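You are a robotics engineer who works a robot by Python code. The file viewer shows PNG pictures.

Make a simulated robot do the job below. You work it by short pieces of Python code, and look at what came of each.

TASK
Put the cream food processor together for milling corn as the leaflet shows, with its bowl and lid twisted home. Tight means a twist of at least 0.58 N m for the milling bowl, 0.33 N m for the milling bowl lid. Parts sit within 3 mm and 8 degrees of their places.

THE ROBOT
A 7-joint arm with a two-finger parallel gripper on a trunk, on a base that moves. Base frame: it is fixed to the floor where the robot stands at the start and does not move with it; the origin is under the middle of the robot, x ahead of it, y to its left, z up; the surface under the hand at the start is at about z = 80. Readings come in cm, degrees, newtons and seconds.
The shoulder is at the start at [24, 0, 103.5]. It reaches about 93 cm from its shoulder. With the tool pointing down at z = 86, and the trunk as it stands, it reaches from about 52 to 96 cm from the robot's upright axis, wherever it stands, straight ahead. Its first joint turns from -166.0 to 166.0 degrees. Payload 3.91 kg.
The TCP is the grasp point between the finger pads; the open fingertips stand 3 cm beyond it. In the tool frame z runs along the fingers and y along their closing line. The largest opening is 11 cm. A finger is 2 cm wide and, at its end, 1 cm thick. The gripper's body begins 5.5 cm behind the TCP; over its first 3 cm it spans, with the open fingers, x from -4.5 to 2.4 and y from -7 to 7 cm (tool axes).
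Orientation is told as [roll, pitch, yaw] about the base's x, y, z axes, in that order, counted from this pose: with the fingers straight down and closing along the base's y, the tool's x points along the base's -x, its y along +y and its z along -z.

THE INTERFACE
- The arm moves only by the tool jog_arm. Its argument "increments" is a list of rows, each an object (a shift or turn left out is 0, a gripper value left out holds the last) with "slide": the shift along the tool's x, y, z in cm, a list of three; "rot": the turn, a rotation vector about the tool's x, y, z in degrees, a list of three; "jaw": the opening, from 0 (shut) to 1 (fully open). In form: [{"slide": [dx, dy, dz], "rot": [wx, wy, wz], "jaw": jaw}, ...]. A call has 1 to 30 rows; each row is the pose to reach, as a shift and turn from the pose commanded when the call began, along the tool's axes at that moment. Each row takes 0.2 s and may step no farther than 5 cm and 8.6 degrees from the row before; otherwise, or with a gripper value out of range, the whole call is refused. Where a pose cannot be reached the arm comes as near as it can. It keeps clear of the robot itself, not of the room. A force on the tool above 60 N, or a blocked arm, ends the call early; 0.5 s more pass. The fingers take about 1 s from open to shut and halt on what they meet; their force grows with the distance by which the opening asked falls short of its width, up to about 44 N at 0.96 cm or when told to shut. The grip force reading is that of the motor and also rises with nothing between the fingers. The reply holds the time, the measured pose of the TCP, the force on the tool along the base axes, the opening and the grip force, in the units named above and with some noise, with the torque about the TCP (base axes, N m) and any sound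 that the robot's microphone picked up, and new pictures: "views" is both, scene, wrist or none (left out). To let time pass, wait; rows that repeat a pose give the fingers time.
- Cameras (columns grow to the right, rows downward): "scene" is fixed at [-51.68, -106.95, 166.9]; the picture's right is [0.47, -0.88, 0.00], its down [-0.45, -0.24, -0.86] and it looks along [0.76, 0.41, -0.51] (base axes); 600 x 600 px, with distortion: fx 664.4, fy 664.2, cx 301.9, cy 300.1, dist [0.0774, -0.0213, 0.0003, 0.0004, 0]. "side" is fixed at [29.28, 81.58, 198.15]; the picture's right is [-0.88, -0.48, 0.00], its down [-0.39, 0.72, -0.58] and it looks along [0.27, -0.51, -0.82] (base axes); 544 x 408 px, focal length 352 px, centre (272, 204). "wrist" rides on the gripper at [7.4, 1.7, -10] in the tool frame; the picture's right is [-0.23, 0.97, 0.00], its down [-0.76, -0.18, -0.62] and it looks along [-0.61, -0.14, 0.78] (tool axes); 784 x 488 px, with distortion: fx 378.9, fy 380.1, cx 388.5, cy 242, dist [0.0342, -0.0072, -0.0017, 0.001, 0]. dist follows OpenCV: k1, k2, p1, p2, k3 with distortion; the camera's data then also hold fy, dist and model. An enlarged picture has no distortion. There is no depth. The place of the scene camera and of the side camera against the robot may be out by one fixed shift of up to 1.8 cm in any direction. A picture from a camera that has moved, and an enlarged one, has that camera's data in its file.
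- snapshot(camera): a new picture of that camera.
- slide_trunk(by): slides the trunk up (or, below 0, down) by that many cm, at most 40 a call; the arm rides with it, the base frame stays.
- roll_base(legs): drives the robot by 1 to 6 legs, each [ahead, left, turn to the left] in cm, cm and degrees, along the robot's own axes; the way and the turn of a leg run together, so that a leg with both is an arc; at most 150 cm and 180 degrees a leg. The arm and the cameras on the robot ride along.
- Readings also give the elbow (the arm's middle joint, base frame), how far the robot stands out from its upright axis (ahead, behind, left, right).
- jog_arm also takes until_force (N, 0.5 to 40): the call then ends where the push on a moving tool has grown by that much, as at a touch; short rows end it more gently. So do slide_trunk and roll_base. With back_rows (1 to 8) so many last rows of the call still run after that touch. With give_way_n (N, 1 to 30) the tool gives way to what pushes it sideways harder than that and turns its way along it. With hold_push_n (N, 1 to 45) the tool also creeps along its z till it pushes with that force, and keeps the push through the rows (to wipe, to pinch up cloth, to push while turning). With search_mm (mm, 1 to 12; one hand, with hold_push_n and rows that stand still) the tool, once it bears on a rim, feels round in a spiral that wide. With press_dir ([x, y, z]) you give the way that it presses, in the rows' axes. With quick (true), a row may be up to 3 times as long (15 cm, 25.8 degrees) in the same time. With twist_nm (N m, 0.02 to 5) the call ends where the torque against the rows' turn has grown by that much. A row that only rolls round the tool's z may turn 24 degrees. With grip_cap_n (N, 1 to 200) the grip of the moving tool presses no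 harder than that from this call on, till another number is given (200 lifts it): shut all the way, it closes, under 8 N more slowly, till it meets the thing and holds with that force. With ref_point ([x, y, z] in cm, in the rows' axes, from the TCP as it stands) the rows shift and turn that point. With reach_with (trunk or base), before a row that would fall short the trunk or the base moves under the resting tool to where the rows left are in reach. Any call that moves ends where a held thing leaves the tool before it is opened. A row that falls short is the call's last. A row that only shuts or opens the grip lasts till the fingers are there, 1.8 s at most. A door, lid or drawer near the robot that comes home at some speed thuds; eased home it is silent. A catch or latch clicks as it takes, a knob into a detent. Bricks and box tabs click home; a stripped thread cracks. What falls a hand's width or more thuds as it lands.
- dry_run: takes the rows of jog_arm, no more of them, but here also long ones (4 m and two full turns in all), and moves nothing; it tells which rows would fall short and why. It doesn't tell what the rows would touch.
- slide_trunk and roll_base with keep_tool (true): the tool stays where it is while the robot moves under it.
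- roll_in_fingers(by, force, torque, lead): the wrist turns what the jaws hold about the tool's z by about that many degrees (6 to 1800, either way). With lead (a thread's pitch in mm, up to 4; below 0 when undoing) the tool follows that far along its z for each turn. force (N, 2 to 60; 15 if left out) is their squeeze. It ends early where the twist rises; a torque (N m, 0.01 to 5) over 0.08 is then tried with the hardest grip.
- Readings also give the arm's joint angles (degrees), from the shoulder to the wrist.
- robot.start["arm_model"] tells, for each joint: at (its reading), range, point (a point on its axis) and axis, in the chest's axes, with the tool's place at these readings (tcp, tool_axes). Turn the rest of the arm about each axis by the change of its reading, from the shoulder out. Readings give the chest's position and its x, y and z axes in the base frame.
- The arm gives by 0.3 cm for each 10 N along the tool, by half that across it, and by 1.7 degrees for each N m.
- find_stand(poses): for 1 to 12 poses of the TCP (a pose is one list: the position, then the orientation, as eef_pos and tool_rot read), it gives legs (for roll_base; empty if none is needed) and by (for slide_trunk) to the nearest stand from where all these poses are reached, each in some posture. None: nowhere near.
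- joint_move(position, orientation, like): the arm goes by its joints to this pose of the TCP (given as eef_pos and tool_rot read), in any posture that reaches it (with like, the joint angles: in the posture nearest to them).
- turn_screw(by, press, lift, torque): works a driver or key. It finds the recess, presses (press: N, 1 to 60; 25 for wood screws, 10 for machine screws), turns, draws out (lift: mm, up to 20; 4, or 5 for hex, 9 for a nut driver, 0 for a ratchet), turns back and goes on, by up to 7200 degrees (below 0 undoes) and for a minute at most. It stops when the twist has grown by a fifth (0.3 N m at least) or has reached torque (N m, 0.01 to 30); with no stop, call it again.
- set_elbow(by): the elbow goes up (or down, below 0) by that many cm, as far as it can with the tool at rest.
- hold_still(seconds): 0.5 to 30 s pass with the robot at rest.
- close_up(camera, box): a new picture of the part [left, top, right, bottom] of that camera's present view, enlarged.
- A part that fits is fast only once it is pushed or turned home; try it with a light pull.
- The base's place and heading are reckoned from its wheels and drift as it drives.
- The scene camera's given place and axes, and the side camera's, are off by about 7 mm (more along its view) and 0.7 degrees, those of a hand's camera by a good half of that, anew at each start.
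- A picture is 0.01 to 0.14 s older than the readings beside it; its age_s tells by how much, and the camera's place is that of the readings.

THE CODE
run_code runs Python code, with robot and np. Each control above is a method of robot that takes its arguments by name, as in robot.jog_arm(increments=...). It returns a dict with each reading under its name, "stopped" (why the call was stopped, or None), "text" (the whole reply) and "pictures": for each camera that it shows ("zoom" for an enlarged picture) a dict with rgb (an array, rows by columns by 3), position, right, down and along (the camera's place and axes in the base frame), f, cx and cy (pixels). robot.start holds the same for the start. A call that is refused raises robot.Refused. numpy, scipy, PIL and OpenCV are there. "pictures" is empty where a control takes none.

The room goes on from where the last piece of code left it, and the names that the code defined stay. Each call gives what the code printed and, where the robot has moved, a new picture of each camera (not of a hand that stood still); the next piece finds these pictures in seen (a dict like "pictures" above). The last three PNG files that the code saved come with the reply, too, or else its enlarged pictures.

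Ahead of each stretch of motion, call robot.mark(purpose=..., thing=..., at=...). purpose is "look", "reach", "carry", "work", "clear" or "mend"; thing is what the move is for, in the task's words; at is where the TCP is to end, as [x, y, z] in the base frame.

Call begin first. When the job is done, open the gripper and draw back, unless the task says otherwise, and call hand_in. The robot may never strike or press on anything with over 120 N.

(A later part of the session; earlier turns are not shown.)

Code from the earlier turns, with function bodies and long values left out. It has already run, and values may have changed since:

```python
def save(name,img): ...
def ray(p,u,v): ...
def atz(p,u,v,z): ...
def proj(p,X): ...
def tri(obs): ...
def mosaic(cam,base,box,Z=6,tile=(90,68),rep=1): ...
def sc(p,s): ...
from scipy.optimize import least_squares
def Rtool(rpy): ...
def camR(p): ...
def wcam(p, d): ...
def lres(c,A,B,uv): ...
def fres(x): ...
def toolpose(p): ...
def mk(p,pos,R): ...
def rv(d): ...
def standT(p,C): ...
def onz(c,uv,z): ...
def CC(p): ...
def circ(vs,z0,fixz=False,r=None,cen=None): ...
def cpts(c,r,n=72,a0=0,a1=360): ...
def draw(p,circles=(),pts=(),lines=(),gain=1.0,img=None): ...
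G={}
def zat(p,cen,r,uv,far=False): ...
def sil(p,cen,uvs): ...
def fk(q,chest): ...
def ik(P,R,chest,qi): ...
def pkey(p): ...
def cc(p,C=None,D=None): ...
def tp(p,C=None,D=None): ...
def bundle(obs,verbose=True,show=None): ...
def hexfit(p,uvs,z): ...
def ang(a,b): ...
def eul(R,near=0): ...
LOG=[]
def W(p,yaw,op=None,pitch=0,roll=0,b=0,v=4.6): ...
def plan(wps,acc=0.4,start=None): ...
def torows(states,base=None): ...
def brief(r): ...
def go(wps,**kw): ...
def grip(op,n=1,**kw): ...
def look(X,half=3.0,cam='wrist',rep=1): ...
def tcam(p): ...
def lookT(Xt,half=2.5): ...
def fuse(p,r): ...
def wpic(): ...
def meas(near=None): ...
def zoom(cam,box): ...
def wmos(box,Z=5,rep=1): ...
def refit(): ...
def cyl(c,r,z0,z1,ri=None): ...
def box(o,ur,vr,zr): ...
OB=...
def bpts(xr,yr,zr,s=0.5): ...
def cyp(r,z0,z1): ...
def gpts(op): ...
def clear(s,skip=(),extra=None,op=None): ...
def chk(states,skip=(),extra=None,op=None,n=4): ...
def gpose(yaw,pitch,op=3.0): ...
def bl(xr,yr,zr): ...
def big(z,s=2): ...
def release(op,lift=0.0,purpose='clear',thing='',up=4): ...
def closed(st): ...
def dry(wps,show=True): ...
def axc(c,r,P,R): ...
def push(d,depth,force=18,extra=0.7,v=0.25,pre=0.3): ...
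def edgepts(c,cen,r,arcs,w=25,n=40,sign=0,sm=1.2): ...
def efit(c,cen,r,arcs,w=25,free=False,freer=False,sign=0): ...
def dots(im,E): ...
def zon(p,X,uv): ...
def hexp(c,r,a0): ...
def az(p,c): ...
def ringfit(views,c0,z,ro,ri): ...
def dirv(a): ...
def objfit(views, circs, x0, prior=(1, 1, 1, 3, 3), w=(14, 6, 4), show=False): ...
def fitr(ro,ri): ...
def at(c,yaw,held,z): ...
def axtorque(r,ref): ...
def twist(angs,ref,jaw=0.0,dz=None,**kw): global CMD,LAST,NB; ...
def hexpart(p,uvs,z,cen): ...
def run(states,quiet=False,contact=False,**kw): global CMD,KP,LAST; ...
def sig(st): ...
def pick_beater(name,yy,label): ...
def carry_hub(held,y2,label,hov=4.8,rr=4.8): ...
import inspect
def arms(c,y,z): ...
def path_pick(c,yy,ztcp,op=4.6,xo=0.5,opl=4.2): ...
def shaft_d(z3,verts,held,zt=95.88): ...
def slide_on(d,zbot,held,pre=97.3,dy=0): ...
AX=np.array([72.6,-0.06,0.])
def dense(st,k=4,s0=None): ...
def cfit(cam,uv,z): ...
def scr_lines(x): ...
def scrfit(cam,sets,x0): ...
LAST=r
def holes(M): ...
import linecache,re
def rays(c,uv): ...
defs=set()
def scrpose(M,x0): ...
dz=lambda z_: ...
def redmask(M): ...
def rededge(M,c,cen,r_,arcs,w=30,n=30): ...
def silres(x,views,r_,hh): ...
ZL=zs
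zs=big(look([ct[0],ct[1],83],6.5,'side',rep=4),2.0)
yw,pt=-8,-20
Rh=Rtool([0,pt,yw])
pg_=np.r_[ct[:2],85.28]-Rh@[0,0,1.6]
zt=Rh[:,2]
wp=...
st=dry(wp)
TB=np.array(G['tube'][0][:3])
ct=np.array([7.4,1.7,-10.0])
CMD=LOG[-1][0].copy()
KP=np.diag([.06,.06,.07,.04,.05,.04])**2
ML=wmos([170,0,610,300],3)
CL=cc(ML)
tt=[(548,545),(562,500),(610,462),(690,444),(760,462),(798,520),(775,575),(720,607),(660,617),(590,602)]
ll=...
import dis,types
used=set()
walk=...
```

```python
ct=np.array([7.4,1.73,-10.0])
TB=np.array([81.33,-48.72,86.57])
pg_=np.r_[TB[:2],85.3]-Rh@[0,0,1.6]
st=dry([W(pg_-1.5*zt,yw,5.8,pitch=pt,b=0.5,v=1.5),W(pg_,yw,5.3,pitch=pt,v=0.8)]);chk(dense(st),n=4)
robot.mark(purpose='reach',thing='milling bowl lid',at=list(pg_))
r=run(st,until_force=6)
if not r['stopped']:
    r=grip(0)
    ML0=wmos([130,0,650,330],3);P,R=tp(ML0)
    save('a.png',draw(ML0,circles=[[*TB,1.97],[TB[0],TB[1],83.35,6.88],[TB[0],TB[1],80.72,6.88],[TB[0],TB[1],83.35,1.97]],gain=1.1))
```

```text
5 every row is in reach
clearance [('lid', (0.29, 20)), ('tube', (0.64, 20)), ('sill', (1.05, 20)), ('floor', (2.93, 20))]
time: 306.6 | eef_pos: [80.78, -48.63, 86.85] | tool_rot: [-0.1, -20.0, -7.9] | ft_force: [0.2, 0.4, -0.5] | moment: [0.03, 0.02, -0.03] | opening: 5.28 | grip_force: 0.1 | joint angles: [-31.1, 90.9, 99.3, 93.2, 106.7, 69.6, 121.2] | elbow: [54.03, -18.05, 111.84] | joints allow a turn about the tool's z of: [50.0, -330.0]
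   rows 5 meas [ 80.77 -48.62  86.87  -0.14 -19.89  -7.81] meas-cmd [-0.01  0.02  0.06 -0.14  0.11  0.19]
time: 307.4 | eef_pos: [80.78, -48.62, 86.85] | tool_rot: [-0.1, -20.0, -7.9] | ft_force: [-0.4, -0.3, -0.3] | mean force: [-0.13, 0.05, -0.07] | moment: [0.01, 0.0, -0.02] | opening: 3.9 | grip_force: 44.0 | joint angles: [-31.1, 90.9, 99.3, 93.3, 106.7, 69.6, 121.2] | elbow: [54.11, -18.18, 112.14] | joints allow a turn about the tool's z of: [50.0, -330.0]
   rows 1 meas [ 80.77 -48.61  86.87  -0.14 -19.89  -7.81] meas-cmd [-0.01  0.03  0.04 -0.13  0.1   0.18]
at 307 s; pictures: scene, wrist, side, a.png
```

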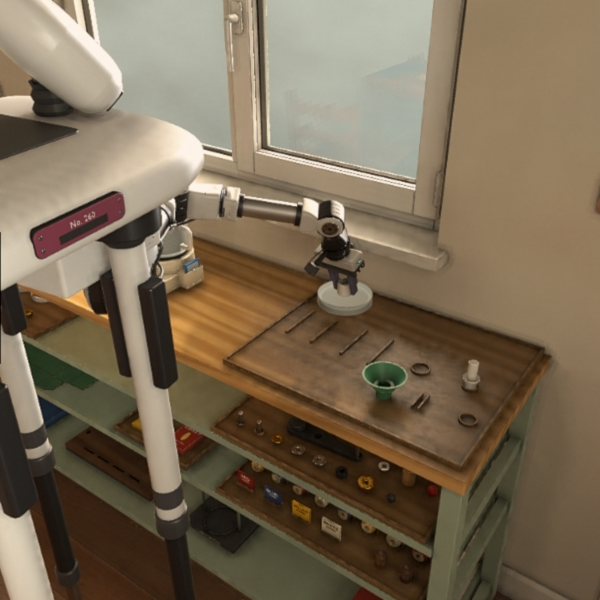

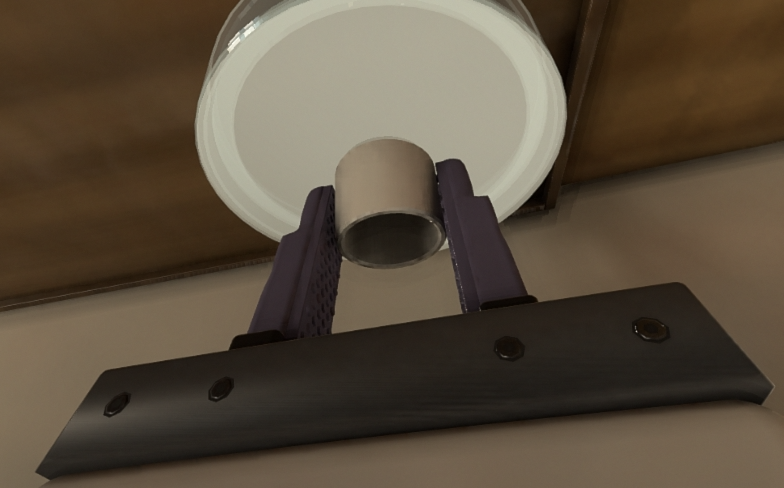

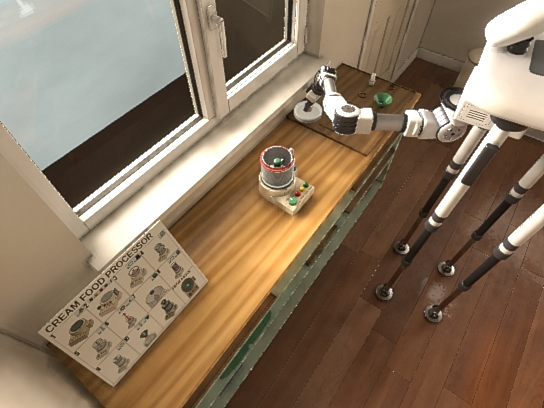

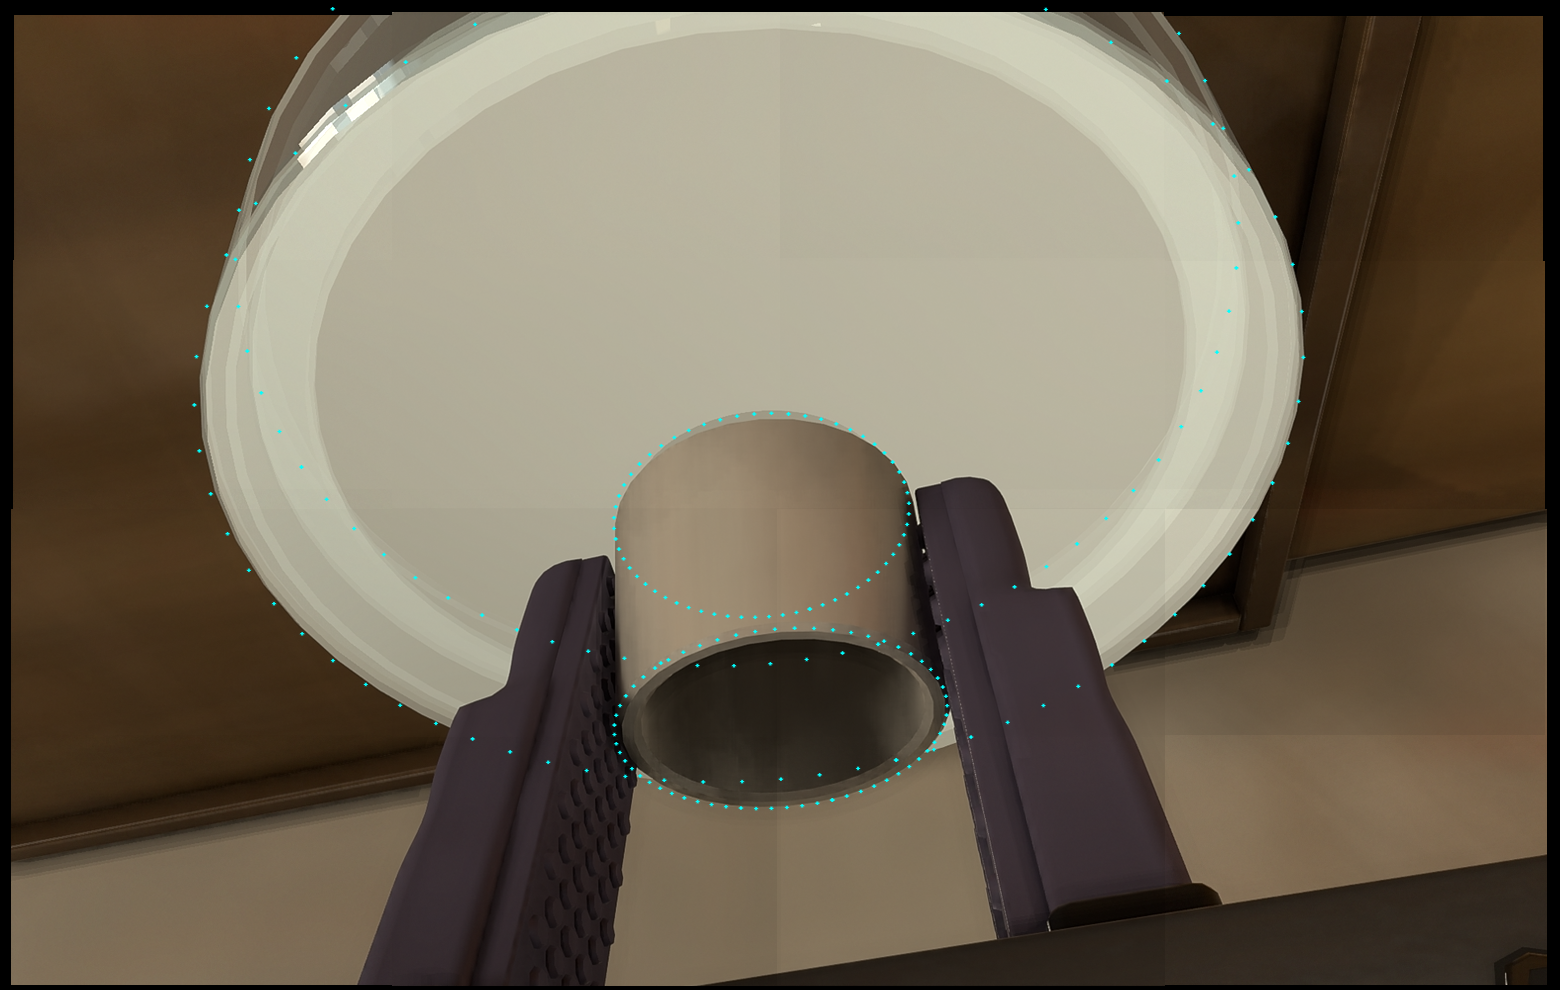

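```python
Rc=Rtool(CMD[3:6]);lb=R.T@(np.array([81.33,-48.68,80.72])-P);la=Rc.T@np.array([0,0,1.]);print(lb,la,Rc.T@(np.array([81.33,-48.68,80.72])-P))
def lidpts(lb,Rc): return np.vstack([lb+cpts([0,0,dz],6.9,36)@Rc for dz in (0,2.6)])
HP=lidpts(lb,Rc)
for k in ('lid','tube'): OB.pop(k,None)
OB['sticks']=box([55,-68,80],[73,-42,81.55]) if len(inspect.signature(box).parameters)==2 else None
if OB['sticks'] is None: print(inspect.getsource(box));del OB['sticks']
y1=100;LX=np.array([72.66,0.0])
ph=np.r_[LX,101.4]-Rtool([0,pt,y1])@lb;print(ph)
wp=[W(CMD[:3]+[-1.0,0,2.2],yw,pitch=pt,b=1,v=1.8),W(CMD[:3]+[-8.5,1,10],yw+4,pitch=pt,b=4,v=3.2),W([71.5,-36,108.5],35,pitch=pt,b=7),W([ph[0],-14,ph[2]+1],85,pitch=pt,b=6),W(ph,y1,pitch=pt,v=3)]
st=dry(plan(wp,acc=0.3));chk(dense(st)[2:],n=7,op=3.9,extra=HP)
def twist_states(s0,ref,angs,dz=None):
    R0_=Rtool(s0[3:6]);c=s0[:3]+R0_@ref;o=[]
    for i,a in enumerate(angs):
        Rn=rv([0,0,-a])@R0_;o.append(np.r_[c-Rn@ref+[0,0,0 if dz is None else dz[i]],eul(Rn,s0[5]-a),s0[6]])
    return np.array(o)
s1=st[-1].copy();s1[2]-=4.3
tw=twist_states(s1,lb,np.arange(10,91,10))
print(robot.dry_run(increments=torows(np.vstack([st[::2],st[-1],s1,tw])))['text'])
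```

```text
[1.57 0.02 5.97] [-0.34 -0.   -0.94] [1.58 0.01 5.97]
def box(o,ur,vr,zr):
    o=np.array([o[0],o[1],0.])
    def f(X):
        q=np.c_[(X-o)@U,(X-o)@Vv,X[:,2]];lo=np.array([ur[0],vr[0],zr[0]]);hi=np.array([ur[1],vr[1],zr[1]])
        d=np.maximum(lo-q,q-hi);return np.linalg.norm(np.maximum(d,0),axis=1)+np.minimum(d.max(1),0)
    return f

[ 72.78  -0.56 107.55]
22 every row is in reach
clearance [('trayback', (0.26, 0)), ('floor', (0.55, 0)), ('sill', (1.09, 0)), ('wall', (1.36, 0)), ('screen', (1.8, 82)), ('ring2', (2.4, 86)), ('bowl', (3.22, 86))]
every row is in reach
at 307 s; pictures: scene, wrist, side
```

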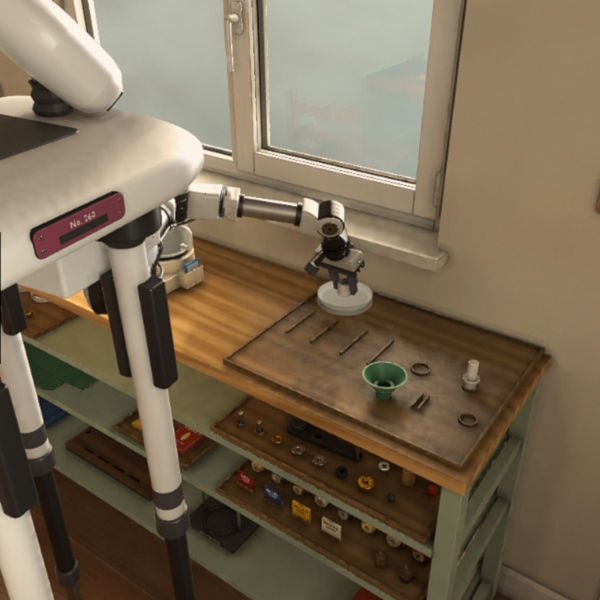

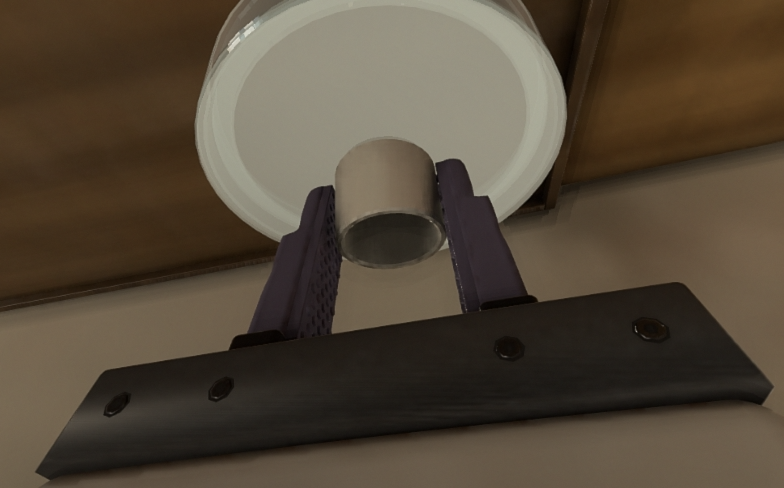

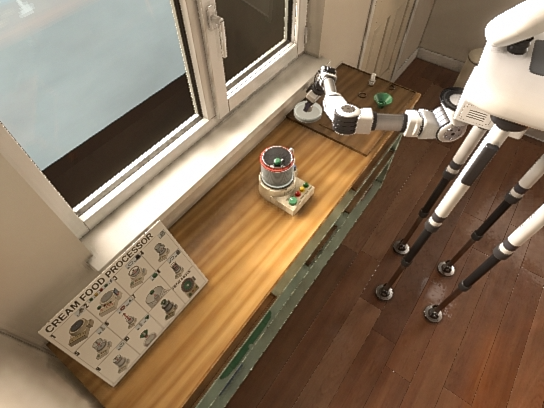

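```python
robot.mark(purpose='carry',thing='milling bowl lid',at=list(ph-[0,0,4.3]))
r=run(st)
ML1=wmos([130,0,650,330],3);P,R=tp(ML1)
Lc=P+R@lb;print('lid bottom',Lc,R@la)
im=draw(ML1,circles=[[*(Lc+[0,0,5.85]),1.97],[*(Lc+[0,0,2.63]),6.88],[*Lc,6.88],[*(Lc+[0,0,2.63]),1.97]],lines=[cpts([72.78,0.01,98.83],6.49),cpts([72.68,-.04,99.7],5.5)],gain=1.0)
save('a.png',im)
zs=big(look([AX[0],AX[1],100],7,'side',rep=3),1.8);save('b.png',draw(zs,gain=0.95,circles=[[*Lc,6.88]]))
zs=big(look([AX[0],AX[1],99],6,'scene',rep=3),1.6);save('c.png',draw(zs,gain=1.1,circles=[[*Lc,6.88]]))
```

```text
time: 312.2 | eef_pos: [72.78, -0.38, 107.5] | tool_rot: [-0.1, -20.2, 100.0] | ft_force: [0.0, 0.1, -1.3] | moment: [0.0, -0.01, 0.02] | opening: 3.9 | grip_force: 43.7 | joint angles: [-67.1, 108.5, 90.2, 78.4, 90.9, 100.5, 70.6] | elbow: [37.94, -3.21, 123.52] | joints allow a turn about the tool's z of: [100.0, -240.0]
   rows 22 meas [ 72.79  -0.39 107.52  -0.12 -20.18  99.93] meas-cmd [ 0.01  0.17 -0.02 -0.12 -0.18 -0.07]
lid bottom [ 72.68   0.19 101.38] [-0. -0.  1.]
at 312 s; pictures: scene, wrist, side, a.png, b.png, c.png
```

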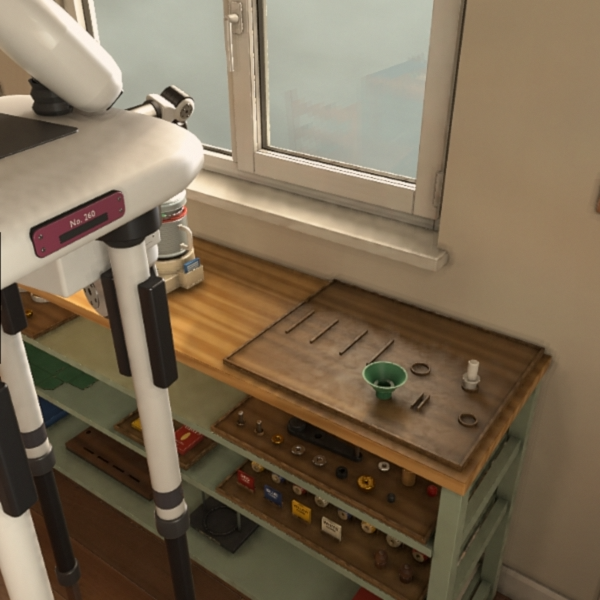

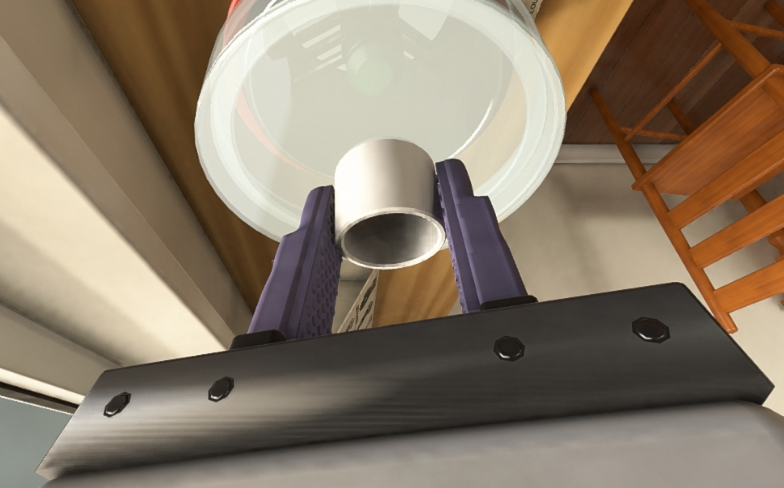

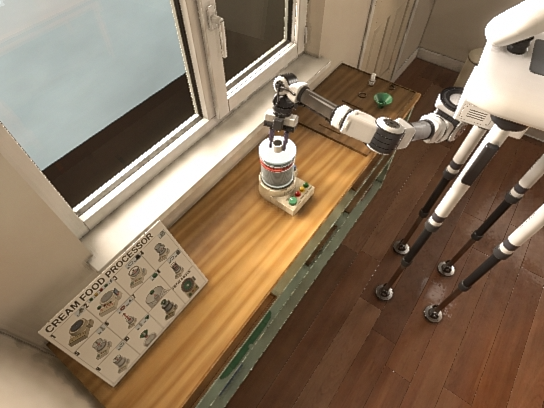

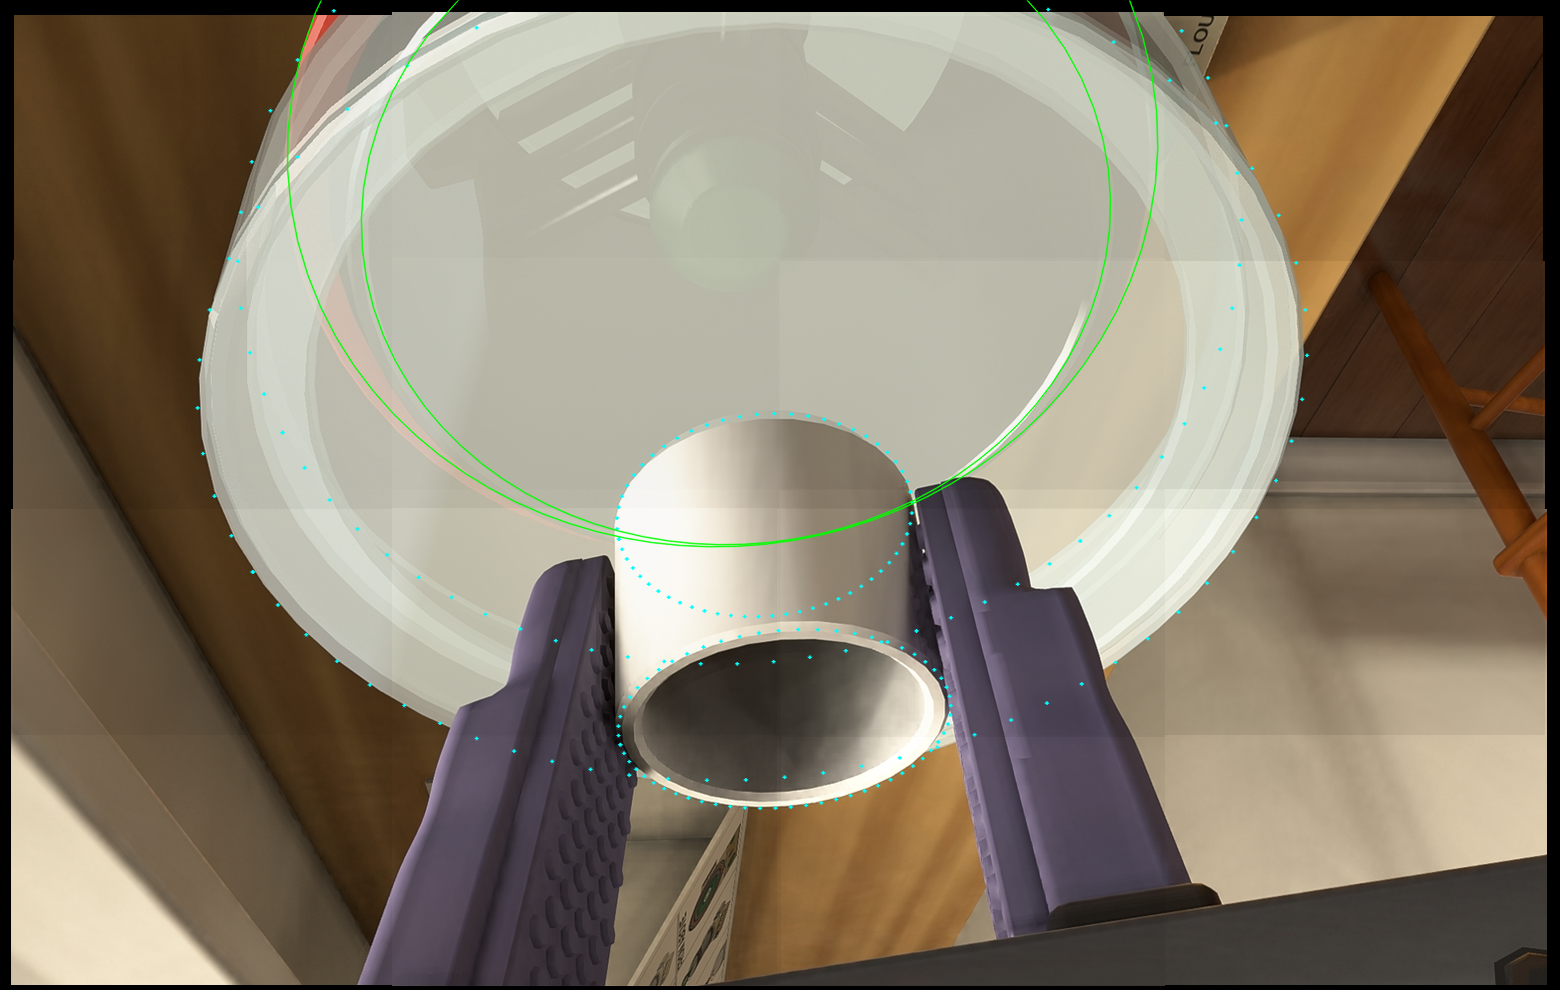

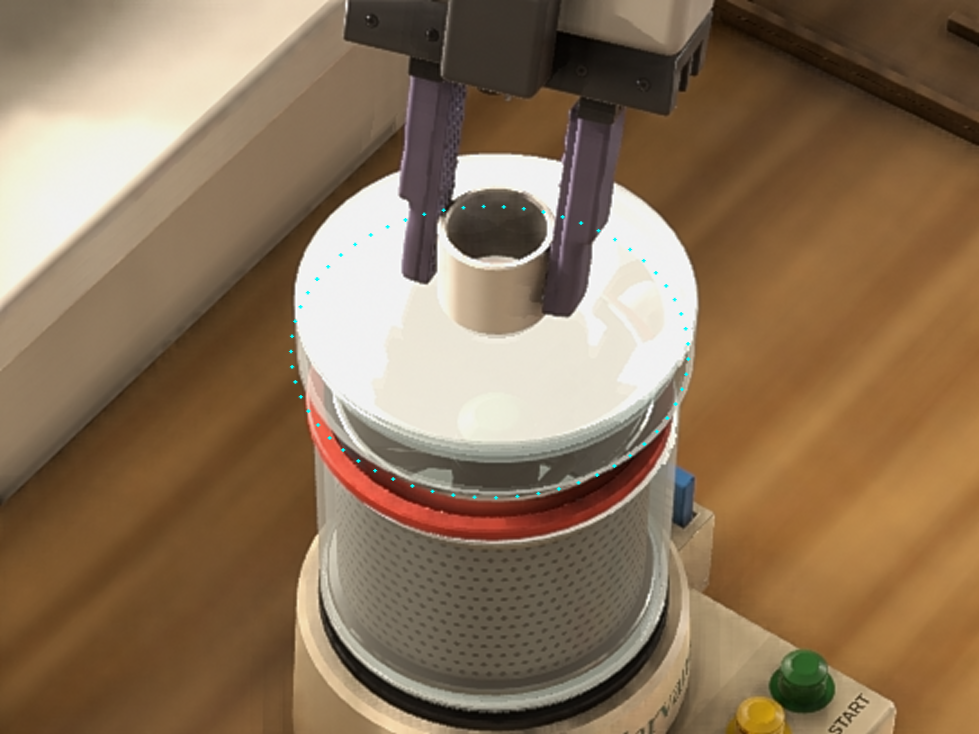

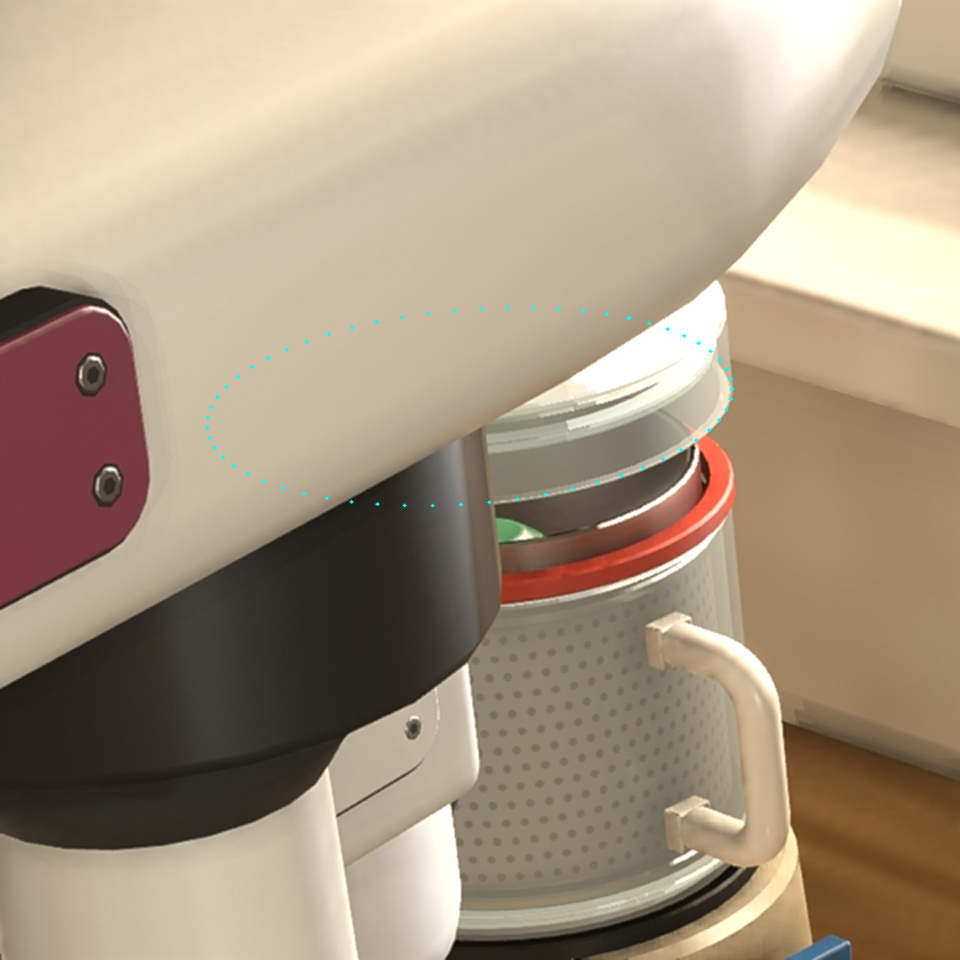

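```python
nn=onz(cc(ML1),[(735,227)],97.7)[0];print('nut',nn)
d=np.array([0.0,-0.14])
p=CMD[:3]+[d[0],d[1],0];o=dict(pitch=CMD[4],roll=CMD[3]);y1=CMD[5]
dz=lambda z_,dx=0: p+[dx,0,z_-Lc[2]]
wp=[W(dz(99.6,0.07),y1,b=0.3,v=0.6,**o),W(dz(98.6,0.07),y1,v=0.3,**o),W(dz(98.1,0.0),y1,v=0.25,**o),W(dz(96.9),y1,v=0.25,**o)]
st=dry(wp)
robot.mark(purpose='carry',thing='milling bowl lid',at=list(dz(97.4)))
r=run(st,until_force=7,contact=True)
P,R=tp(wpic());Lc=P+R@lb;print('lid bottom',Lc,R@la)
zs=big(look([AX[0],AX[1],99],7,'side',rep=3),1.8);save('b.png',draw(zs,gain=0.95,circles=[[*Lc,6.88]]))
zs=big(look([AX[0],AX[1]-2,97],5,'scene',rep=3),1.6);save('c.png',draw(zs,gain=1.1))
```

```text
nut [72.69  0.04 97.7 ]
14 every row is in reach
time: 315.4 | eef_pos: [72.67, -0.71, 104.08] | tool_rot: [0.1, -20.2, 99.9] | ft_force: [-1.2, 1.3, 0.2] | moment: [0.01, -0.16, -0.07] | opening: 3.9 | grip_force: 44.5 | joint angles: [-67.4, 106.1, 92.3, 80.5, 92.5, 98.2, 68.6] | elbow: [38.18, -3.21, 121.92] | joints allow a turn about the tool's z of: [100.0, -240.0] | stopped in row 13: the force on the tool changed by as much as was asked; the commanded pose now lies on the row's line, as far along as the tool got
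   rows 14 meas [ 72.67  -0.68 104.07   0.   -20.21  99.91] meas-cmd [-0.11 -0.03  1.01  0.01 -0.22 -0.08]
lid bottom [72.55 -0.1  97.92] [ 0. -0.  1.]
at 315 s; pictures: scene, wrist, side, b.png, c.png
```

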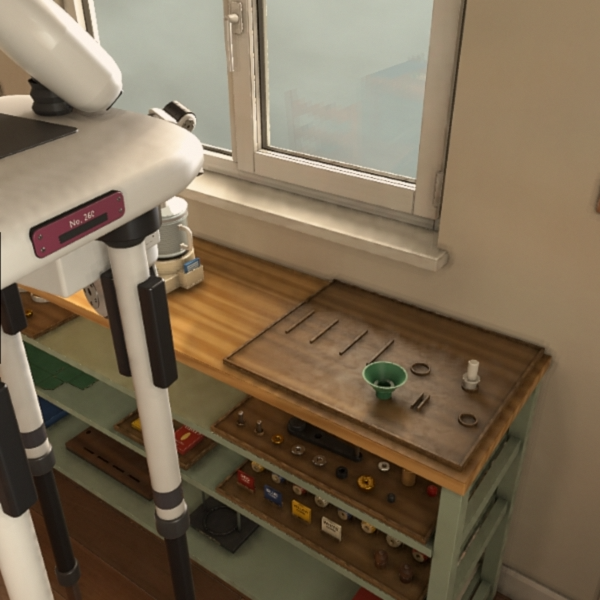

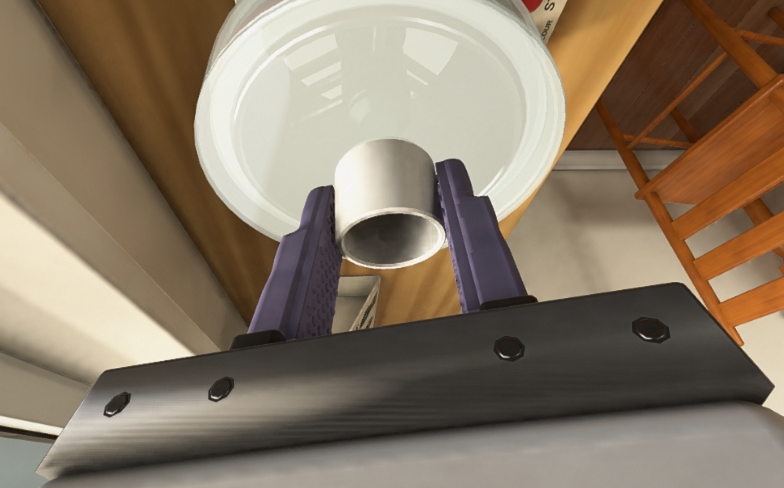

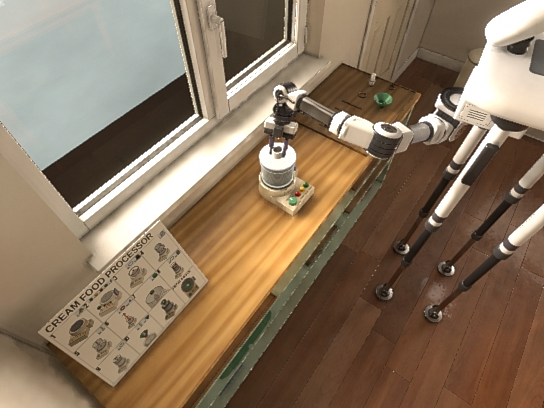

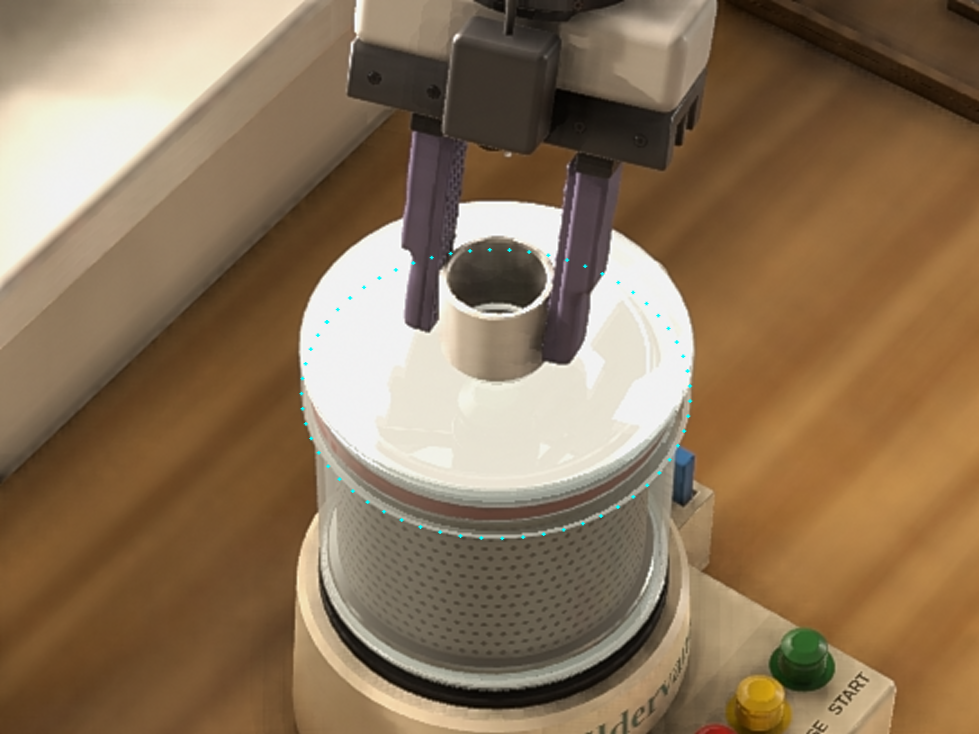

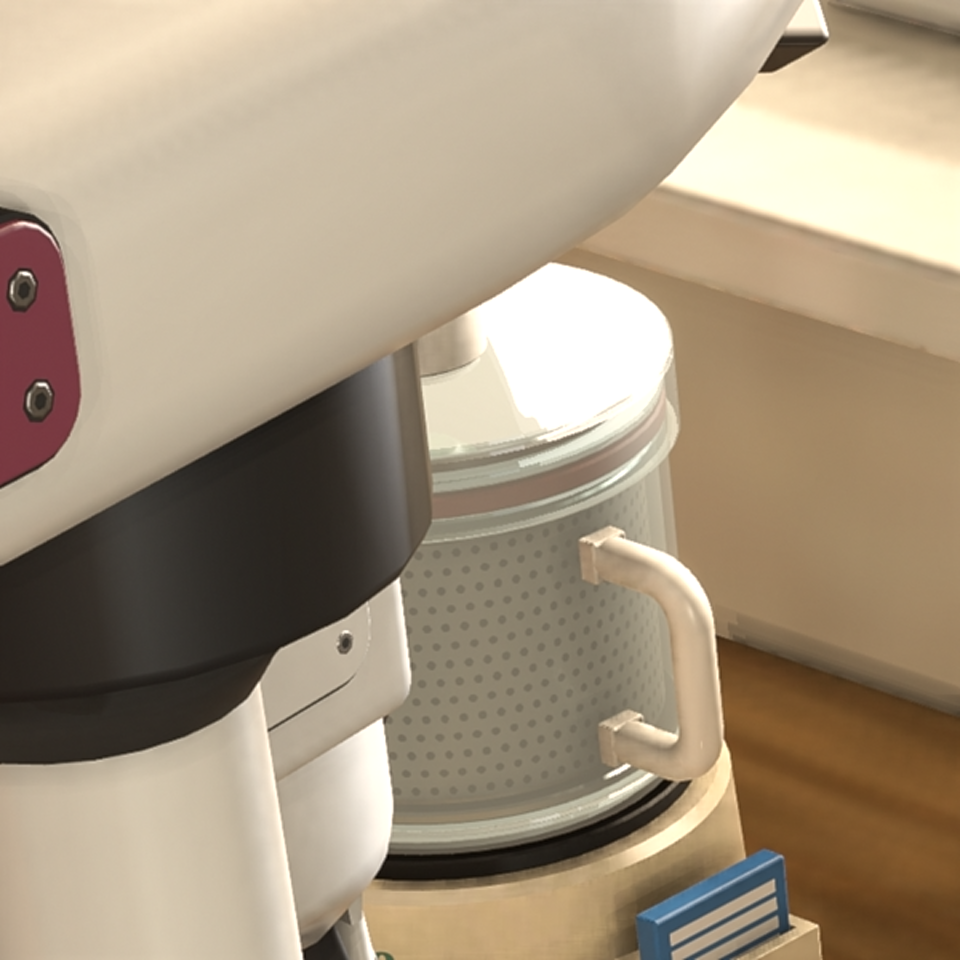

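```python
def zr(cam,uv,cen):
    s=least_squares(lambda x:np.linalg.norm(onz(cam,uv,x[0])[:,:2]-cen,axis=1)-x[1],[82.5,6]);return np.round(s.x,2),round(float(s.fun.std()),3)
C0=cc(ML0);cen=np.array([81.33,-48.68])
print('inner',zr(C0,[(316,380),(335,280),(400,180),(520,85),(660,38),(780,29),(950,62),(1090,150),(1170,260),(1187,350),(1170,450),(330,470),(380,560)],cen))
def enh(M,lo,hi): return np.clip((np.asarray(M['rgb'],np.float32)-lo)*255/(hi-lo),0,255).astype(np.uint8)
save('a.png',enh(ML0,130,215))
save('b.png',enh(ZL,90,190)[380:920,240:1000].repeat(2,0).repeat(2,1))
zs=big(look([AX[0]+1,AX[1]-4.5,98.5],3,'scene',rep=6),1.8);ZQ=zs
save('c.png',enh(zs,60,240))
```

```text
inner (array([82.31,  5.78]), 0.032)
at 315 s; pictures: a.png, b.png, c.png
```

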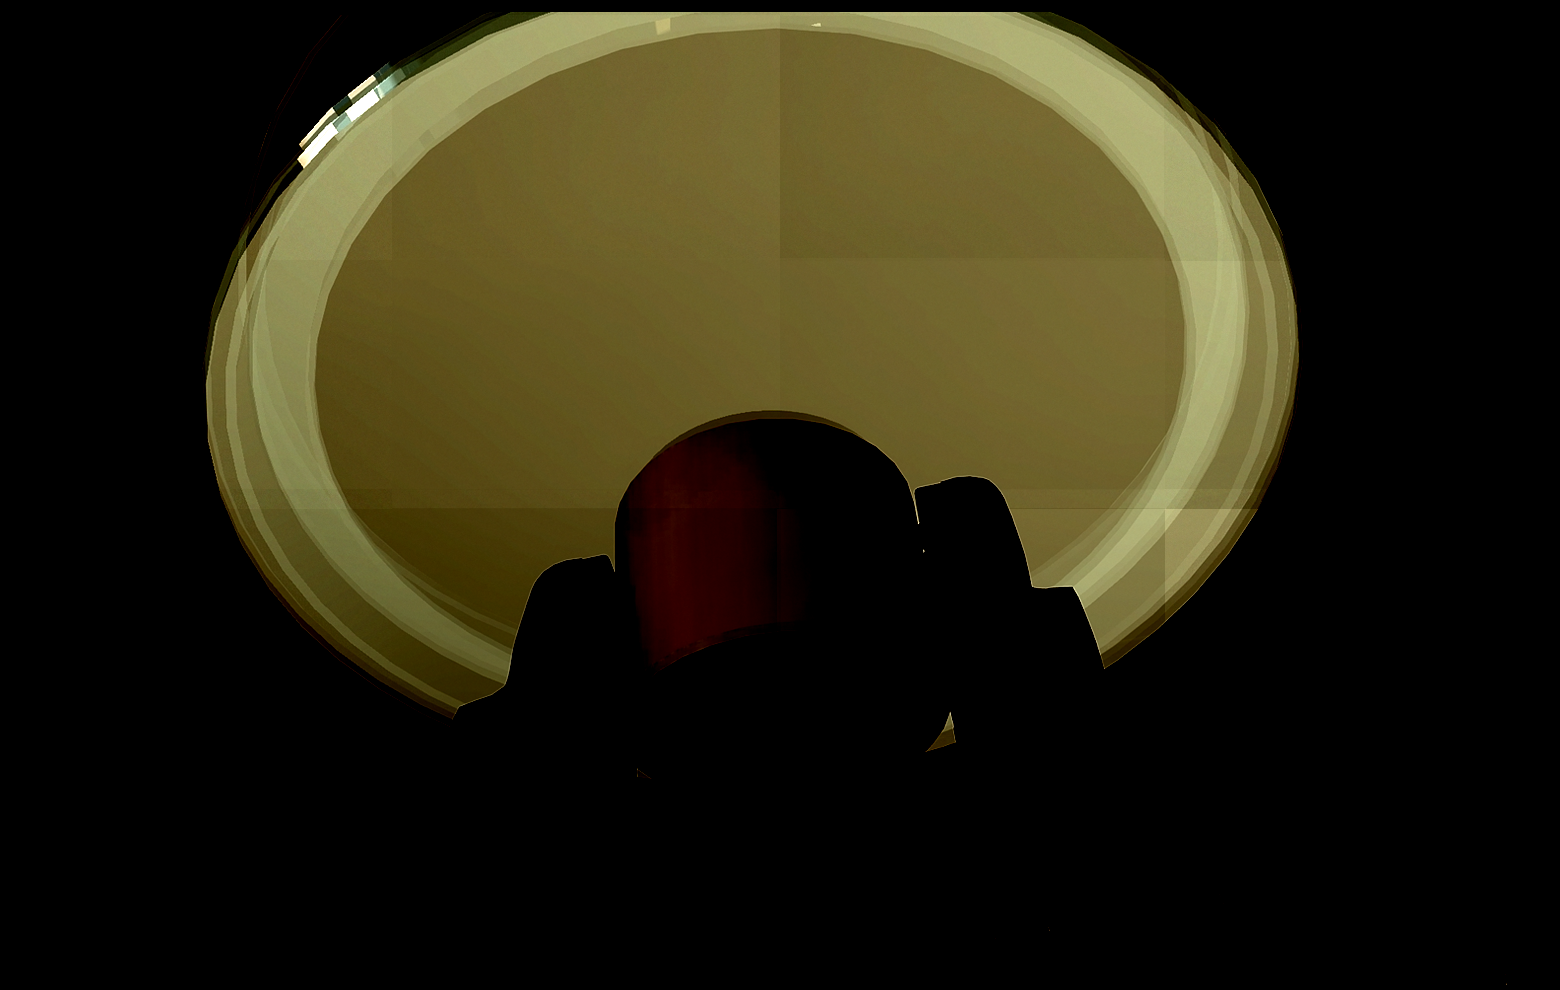

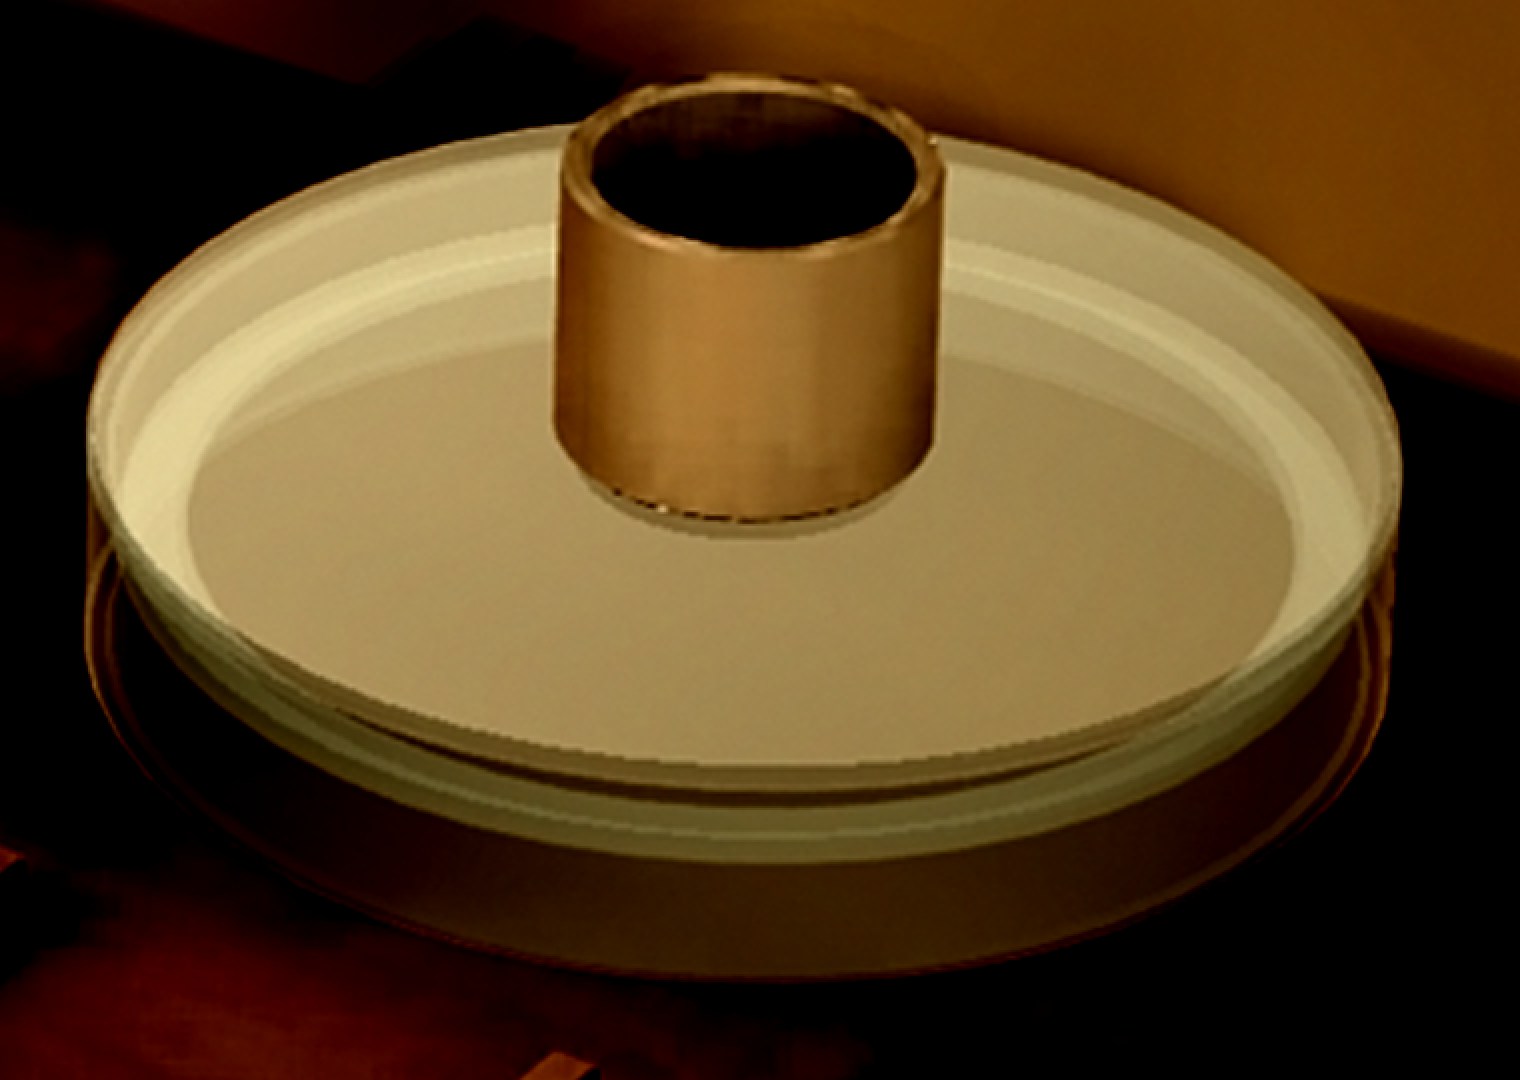

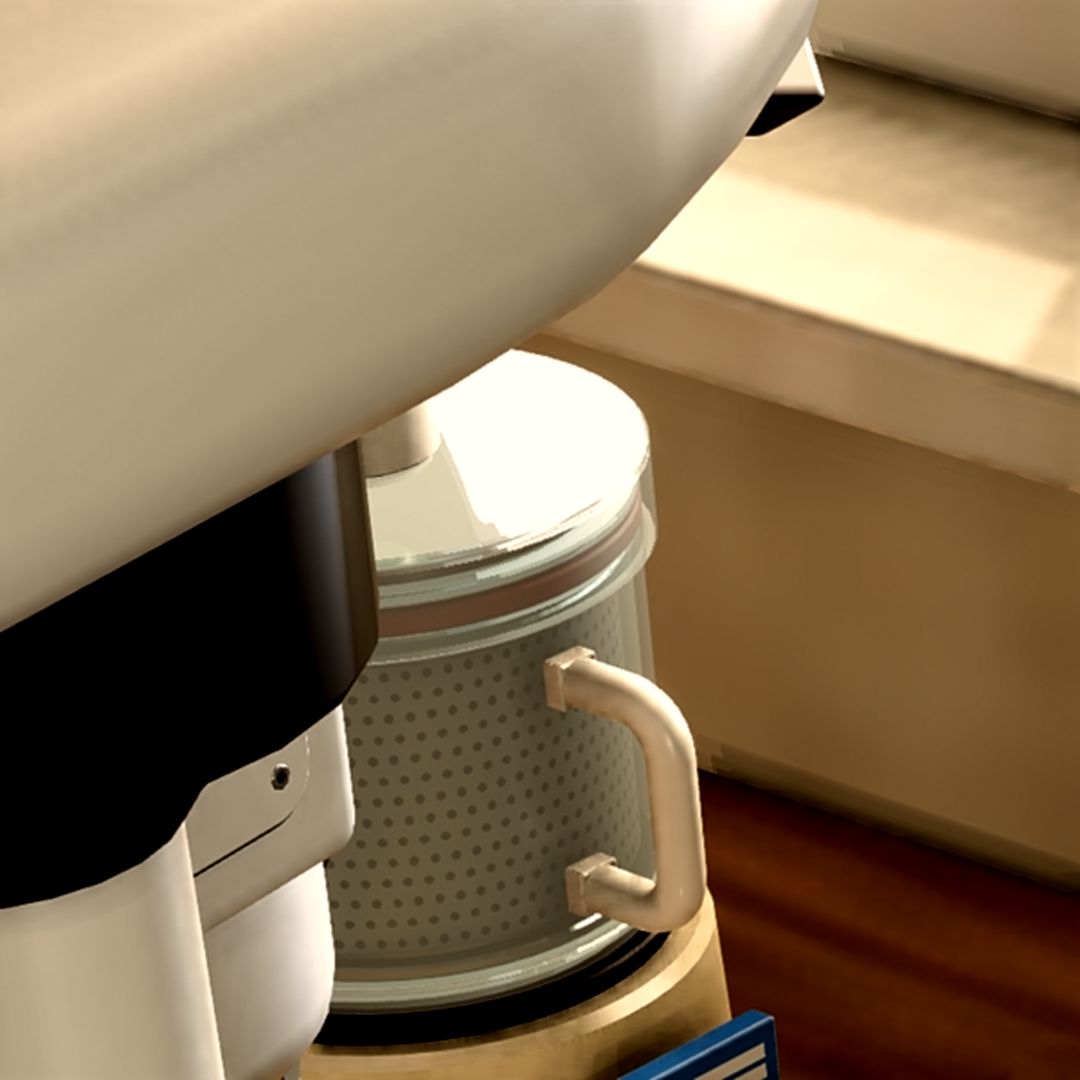

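```python
def twistL(angs,dz=None,**kw):
    global CMD,LAST,KP
    ax_=-la
    rows=[dict(slide=(ax_*(0 if dz is None else dz[i])).tolist(),rot=(ax_*a).tolist(),jaw=0.0) for i,a in enumerate(angs)]
    y0=CMD[5];c0=CMD.copy()
    r=robot.jog_arm(increments=rows,ref_point=[float(x) for x in lref],**kw);LAST=r
    m=meas(y0-angs[-1]/2);F=np.array(r.get('mean force',r['ft_force']));z_=Rtool(m[3:6])[:,2]
    if r['stopped'] or 'hold_push_n' in kw:
        CMD[:6]=m;CMD[:3]-=0.015*F+0.015*(F@z_)*z_;KP=np.diag([.13,.13,.15,.25,.25,.5])**2
    else:
        CMD=twist_states(c0,lref,[angs[-1]],None if dz is None else [-dz[-1]])[0]
    print(brief(r));print('   yaw',round(m[5],1),'turned',round(y0-m[5],1),'lid bottom',m[:3]+Rtool(m[3:6])@lb,'axis',Rtool(m[3:6])@la,'torque',axtorque(r,lref))
    return r
lref=lb+la*4.6;print(lref)
robot.mark(purpose='work',thing='milling bowl lid',at=list(twist_states(CMD,lref,[54],[-0.25])[0][:3]))
angs=np.r_[2,np.arange(5,42,3.6),np.arange(43,68,1.4)];print(len(angs))
r=twistL(angs[:30],hold_push_n=4,press_dir=(-la).tolist(),twist_nm=0.42)
```

```text
[-0.01  0.02  1.65]
30
time: 320.1 | eef_pos: [72.32, -0.49, 103.77] | tool_rot: [0.0, -20.3, 48.4] | ft_force: [-1.0, 2.1, 0.5] | moment: [-0.28, 0.18, -0.19] | opening: 3.92 | grip_force: 44.1 | joint angles: [-78.7, 103.7, 87.0, 92.8, 94.3, 83.1, 116.0] | elbow: [31.76, 0.02, 120.59] | joints allow a turn about the tool's z of: [50.0, -290.0] | stopped in row 21: the torque grew by the amount asked; the commanded pose is now the measured one
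   yaw 48.4 turned 51.6 lid bottom [72.67  0.01 97.64] axis [-0. -0.  1.] torque [-0.31  0.17 -0.2 ]
at 320 s; pictures: scene, wrist, side
```

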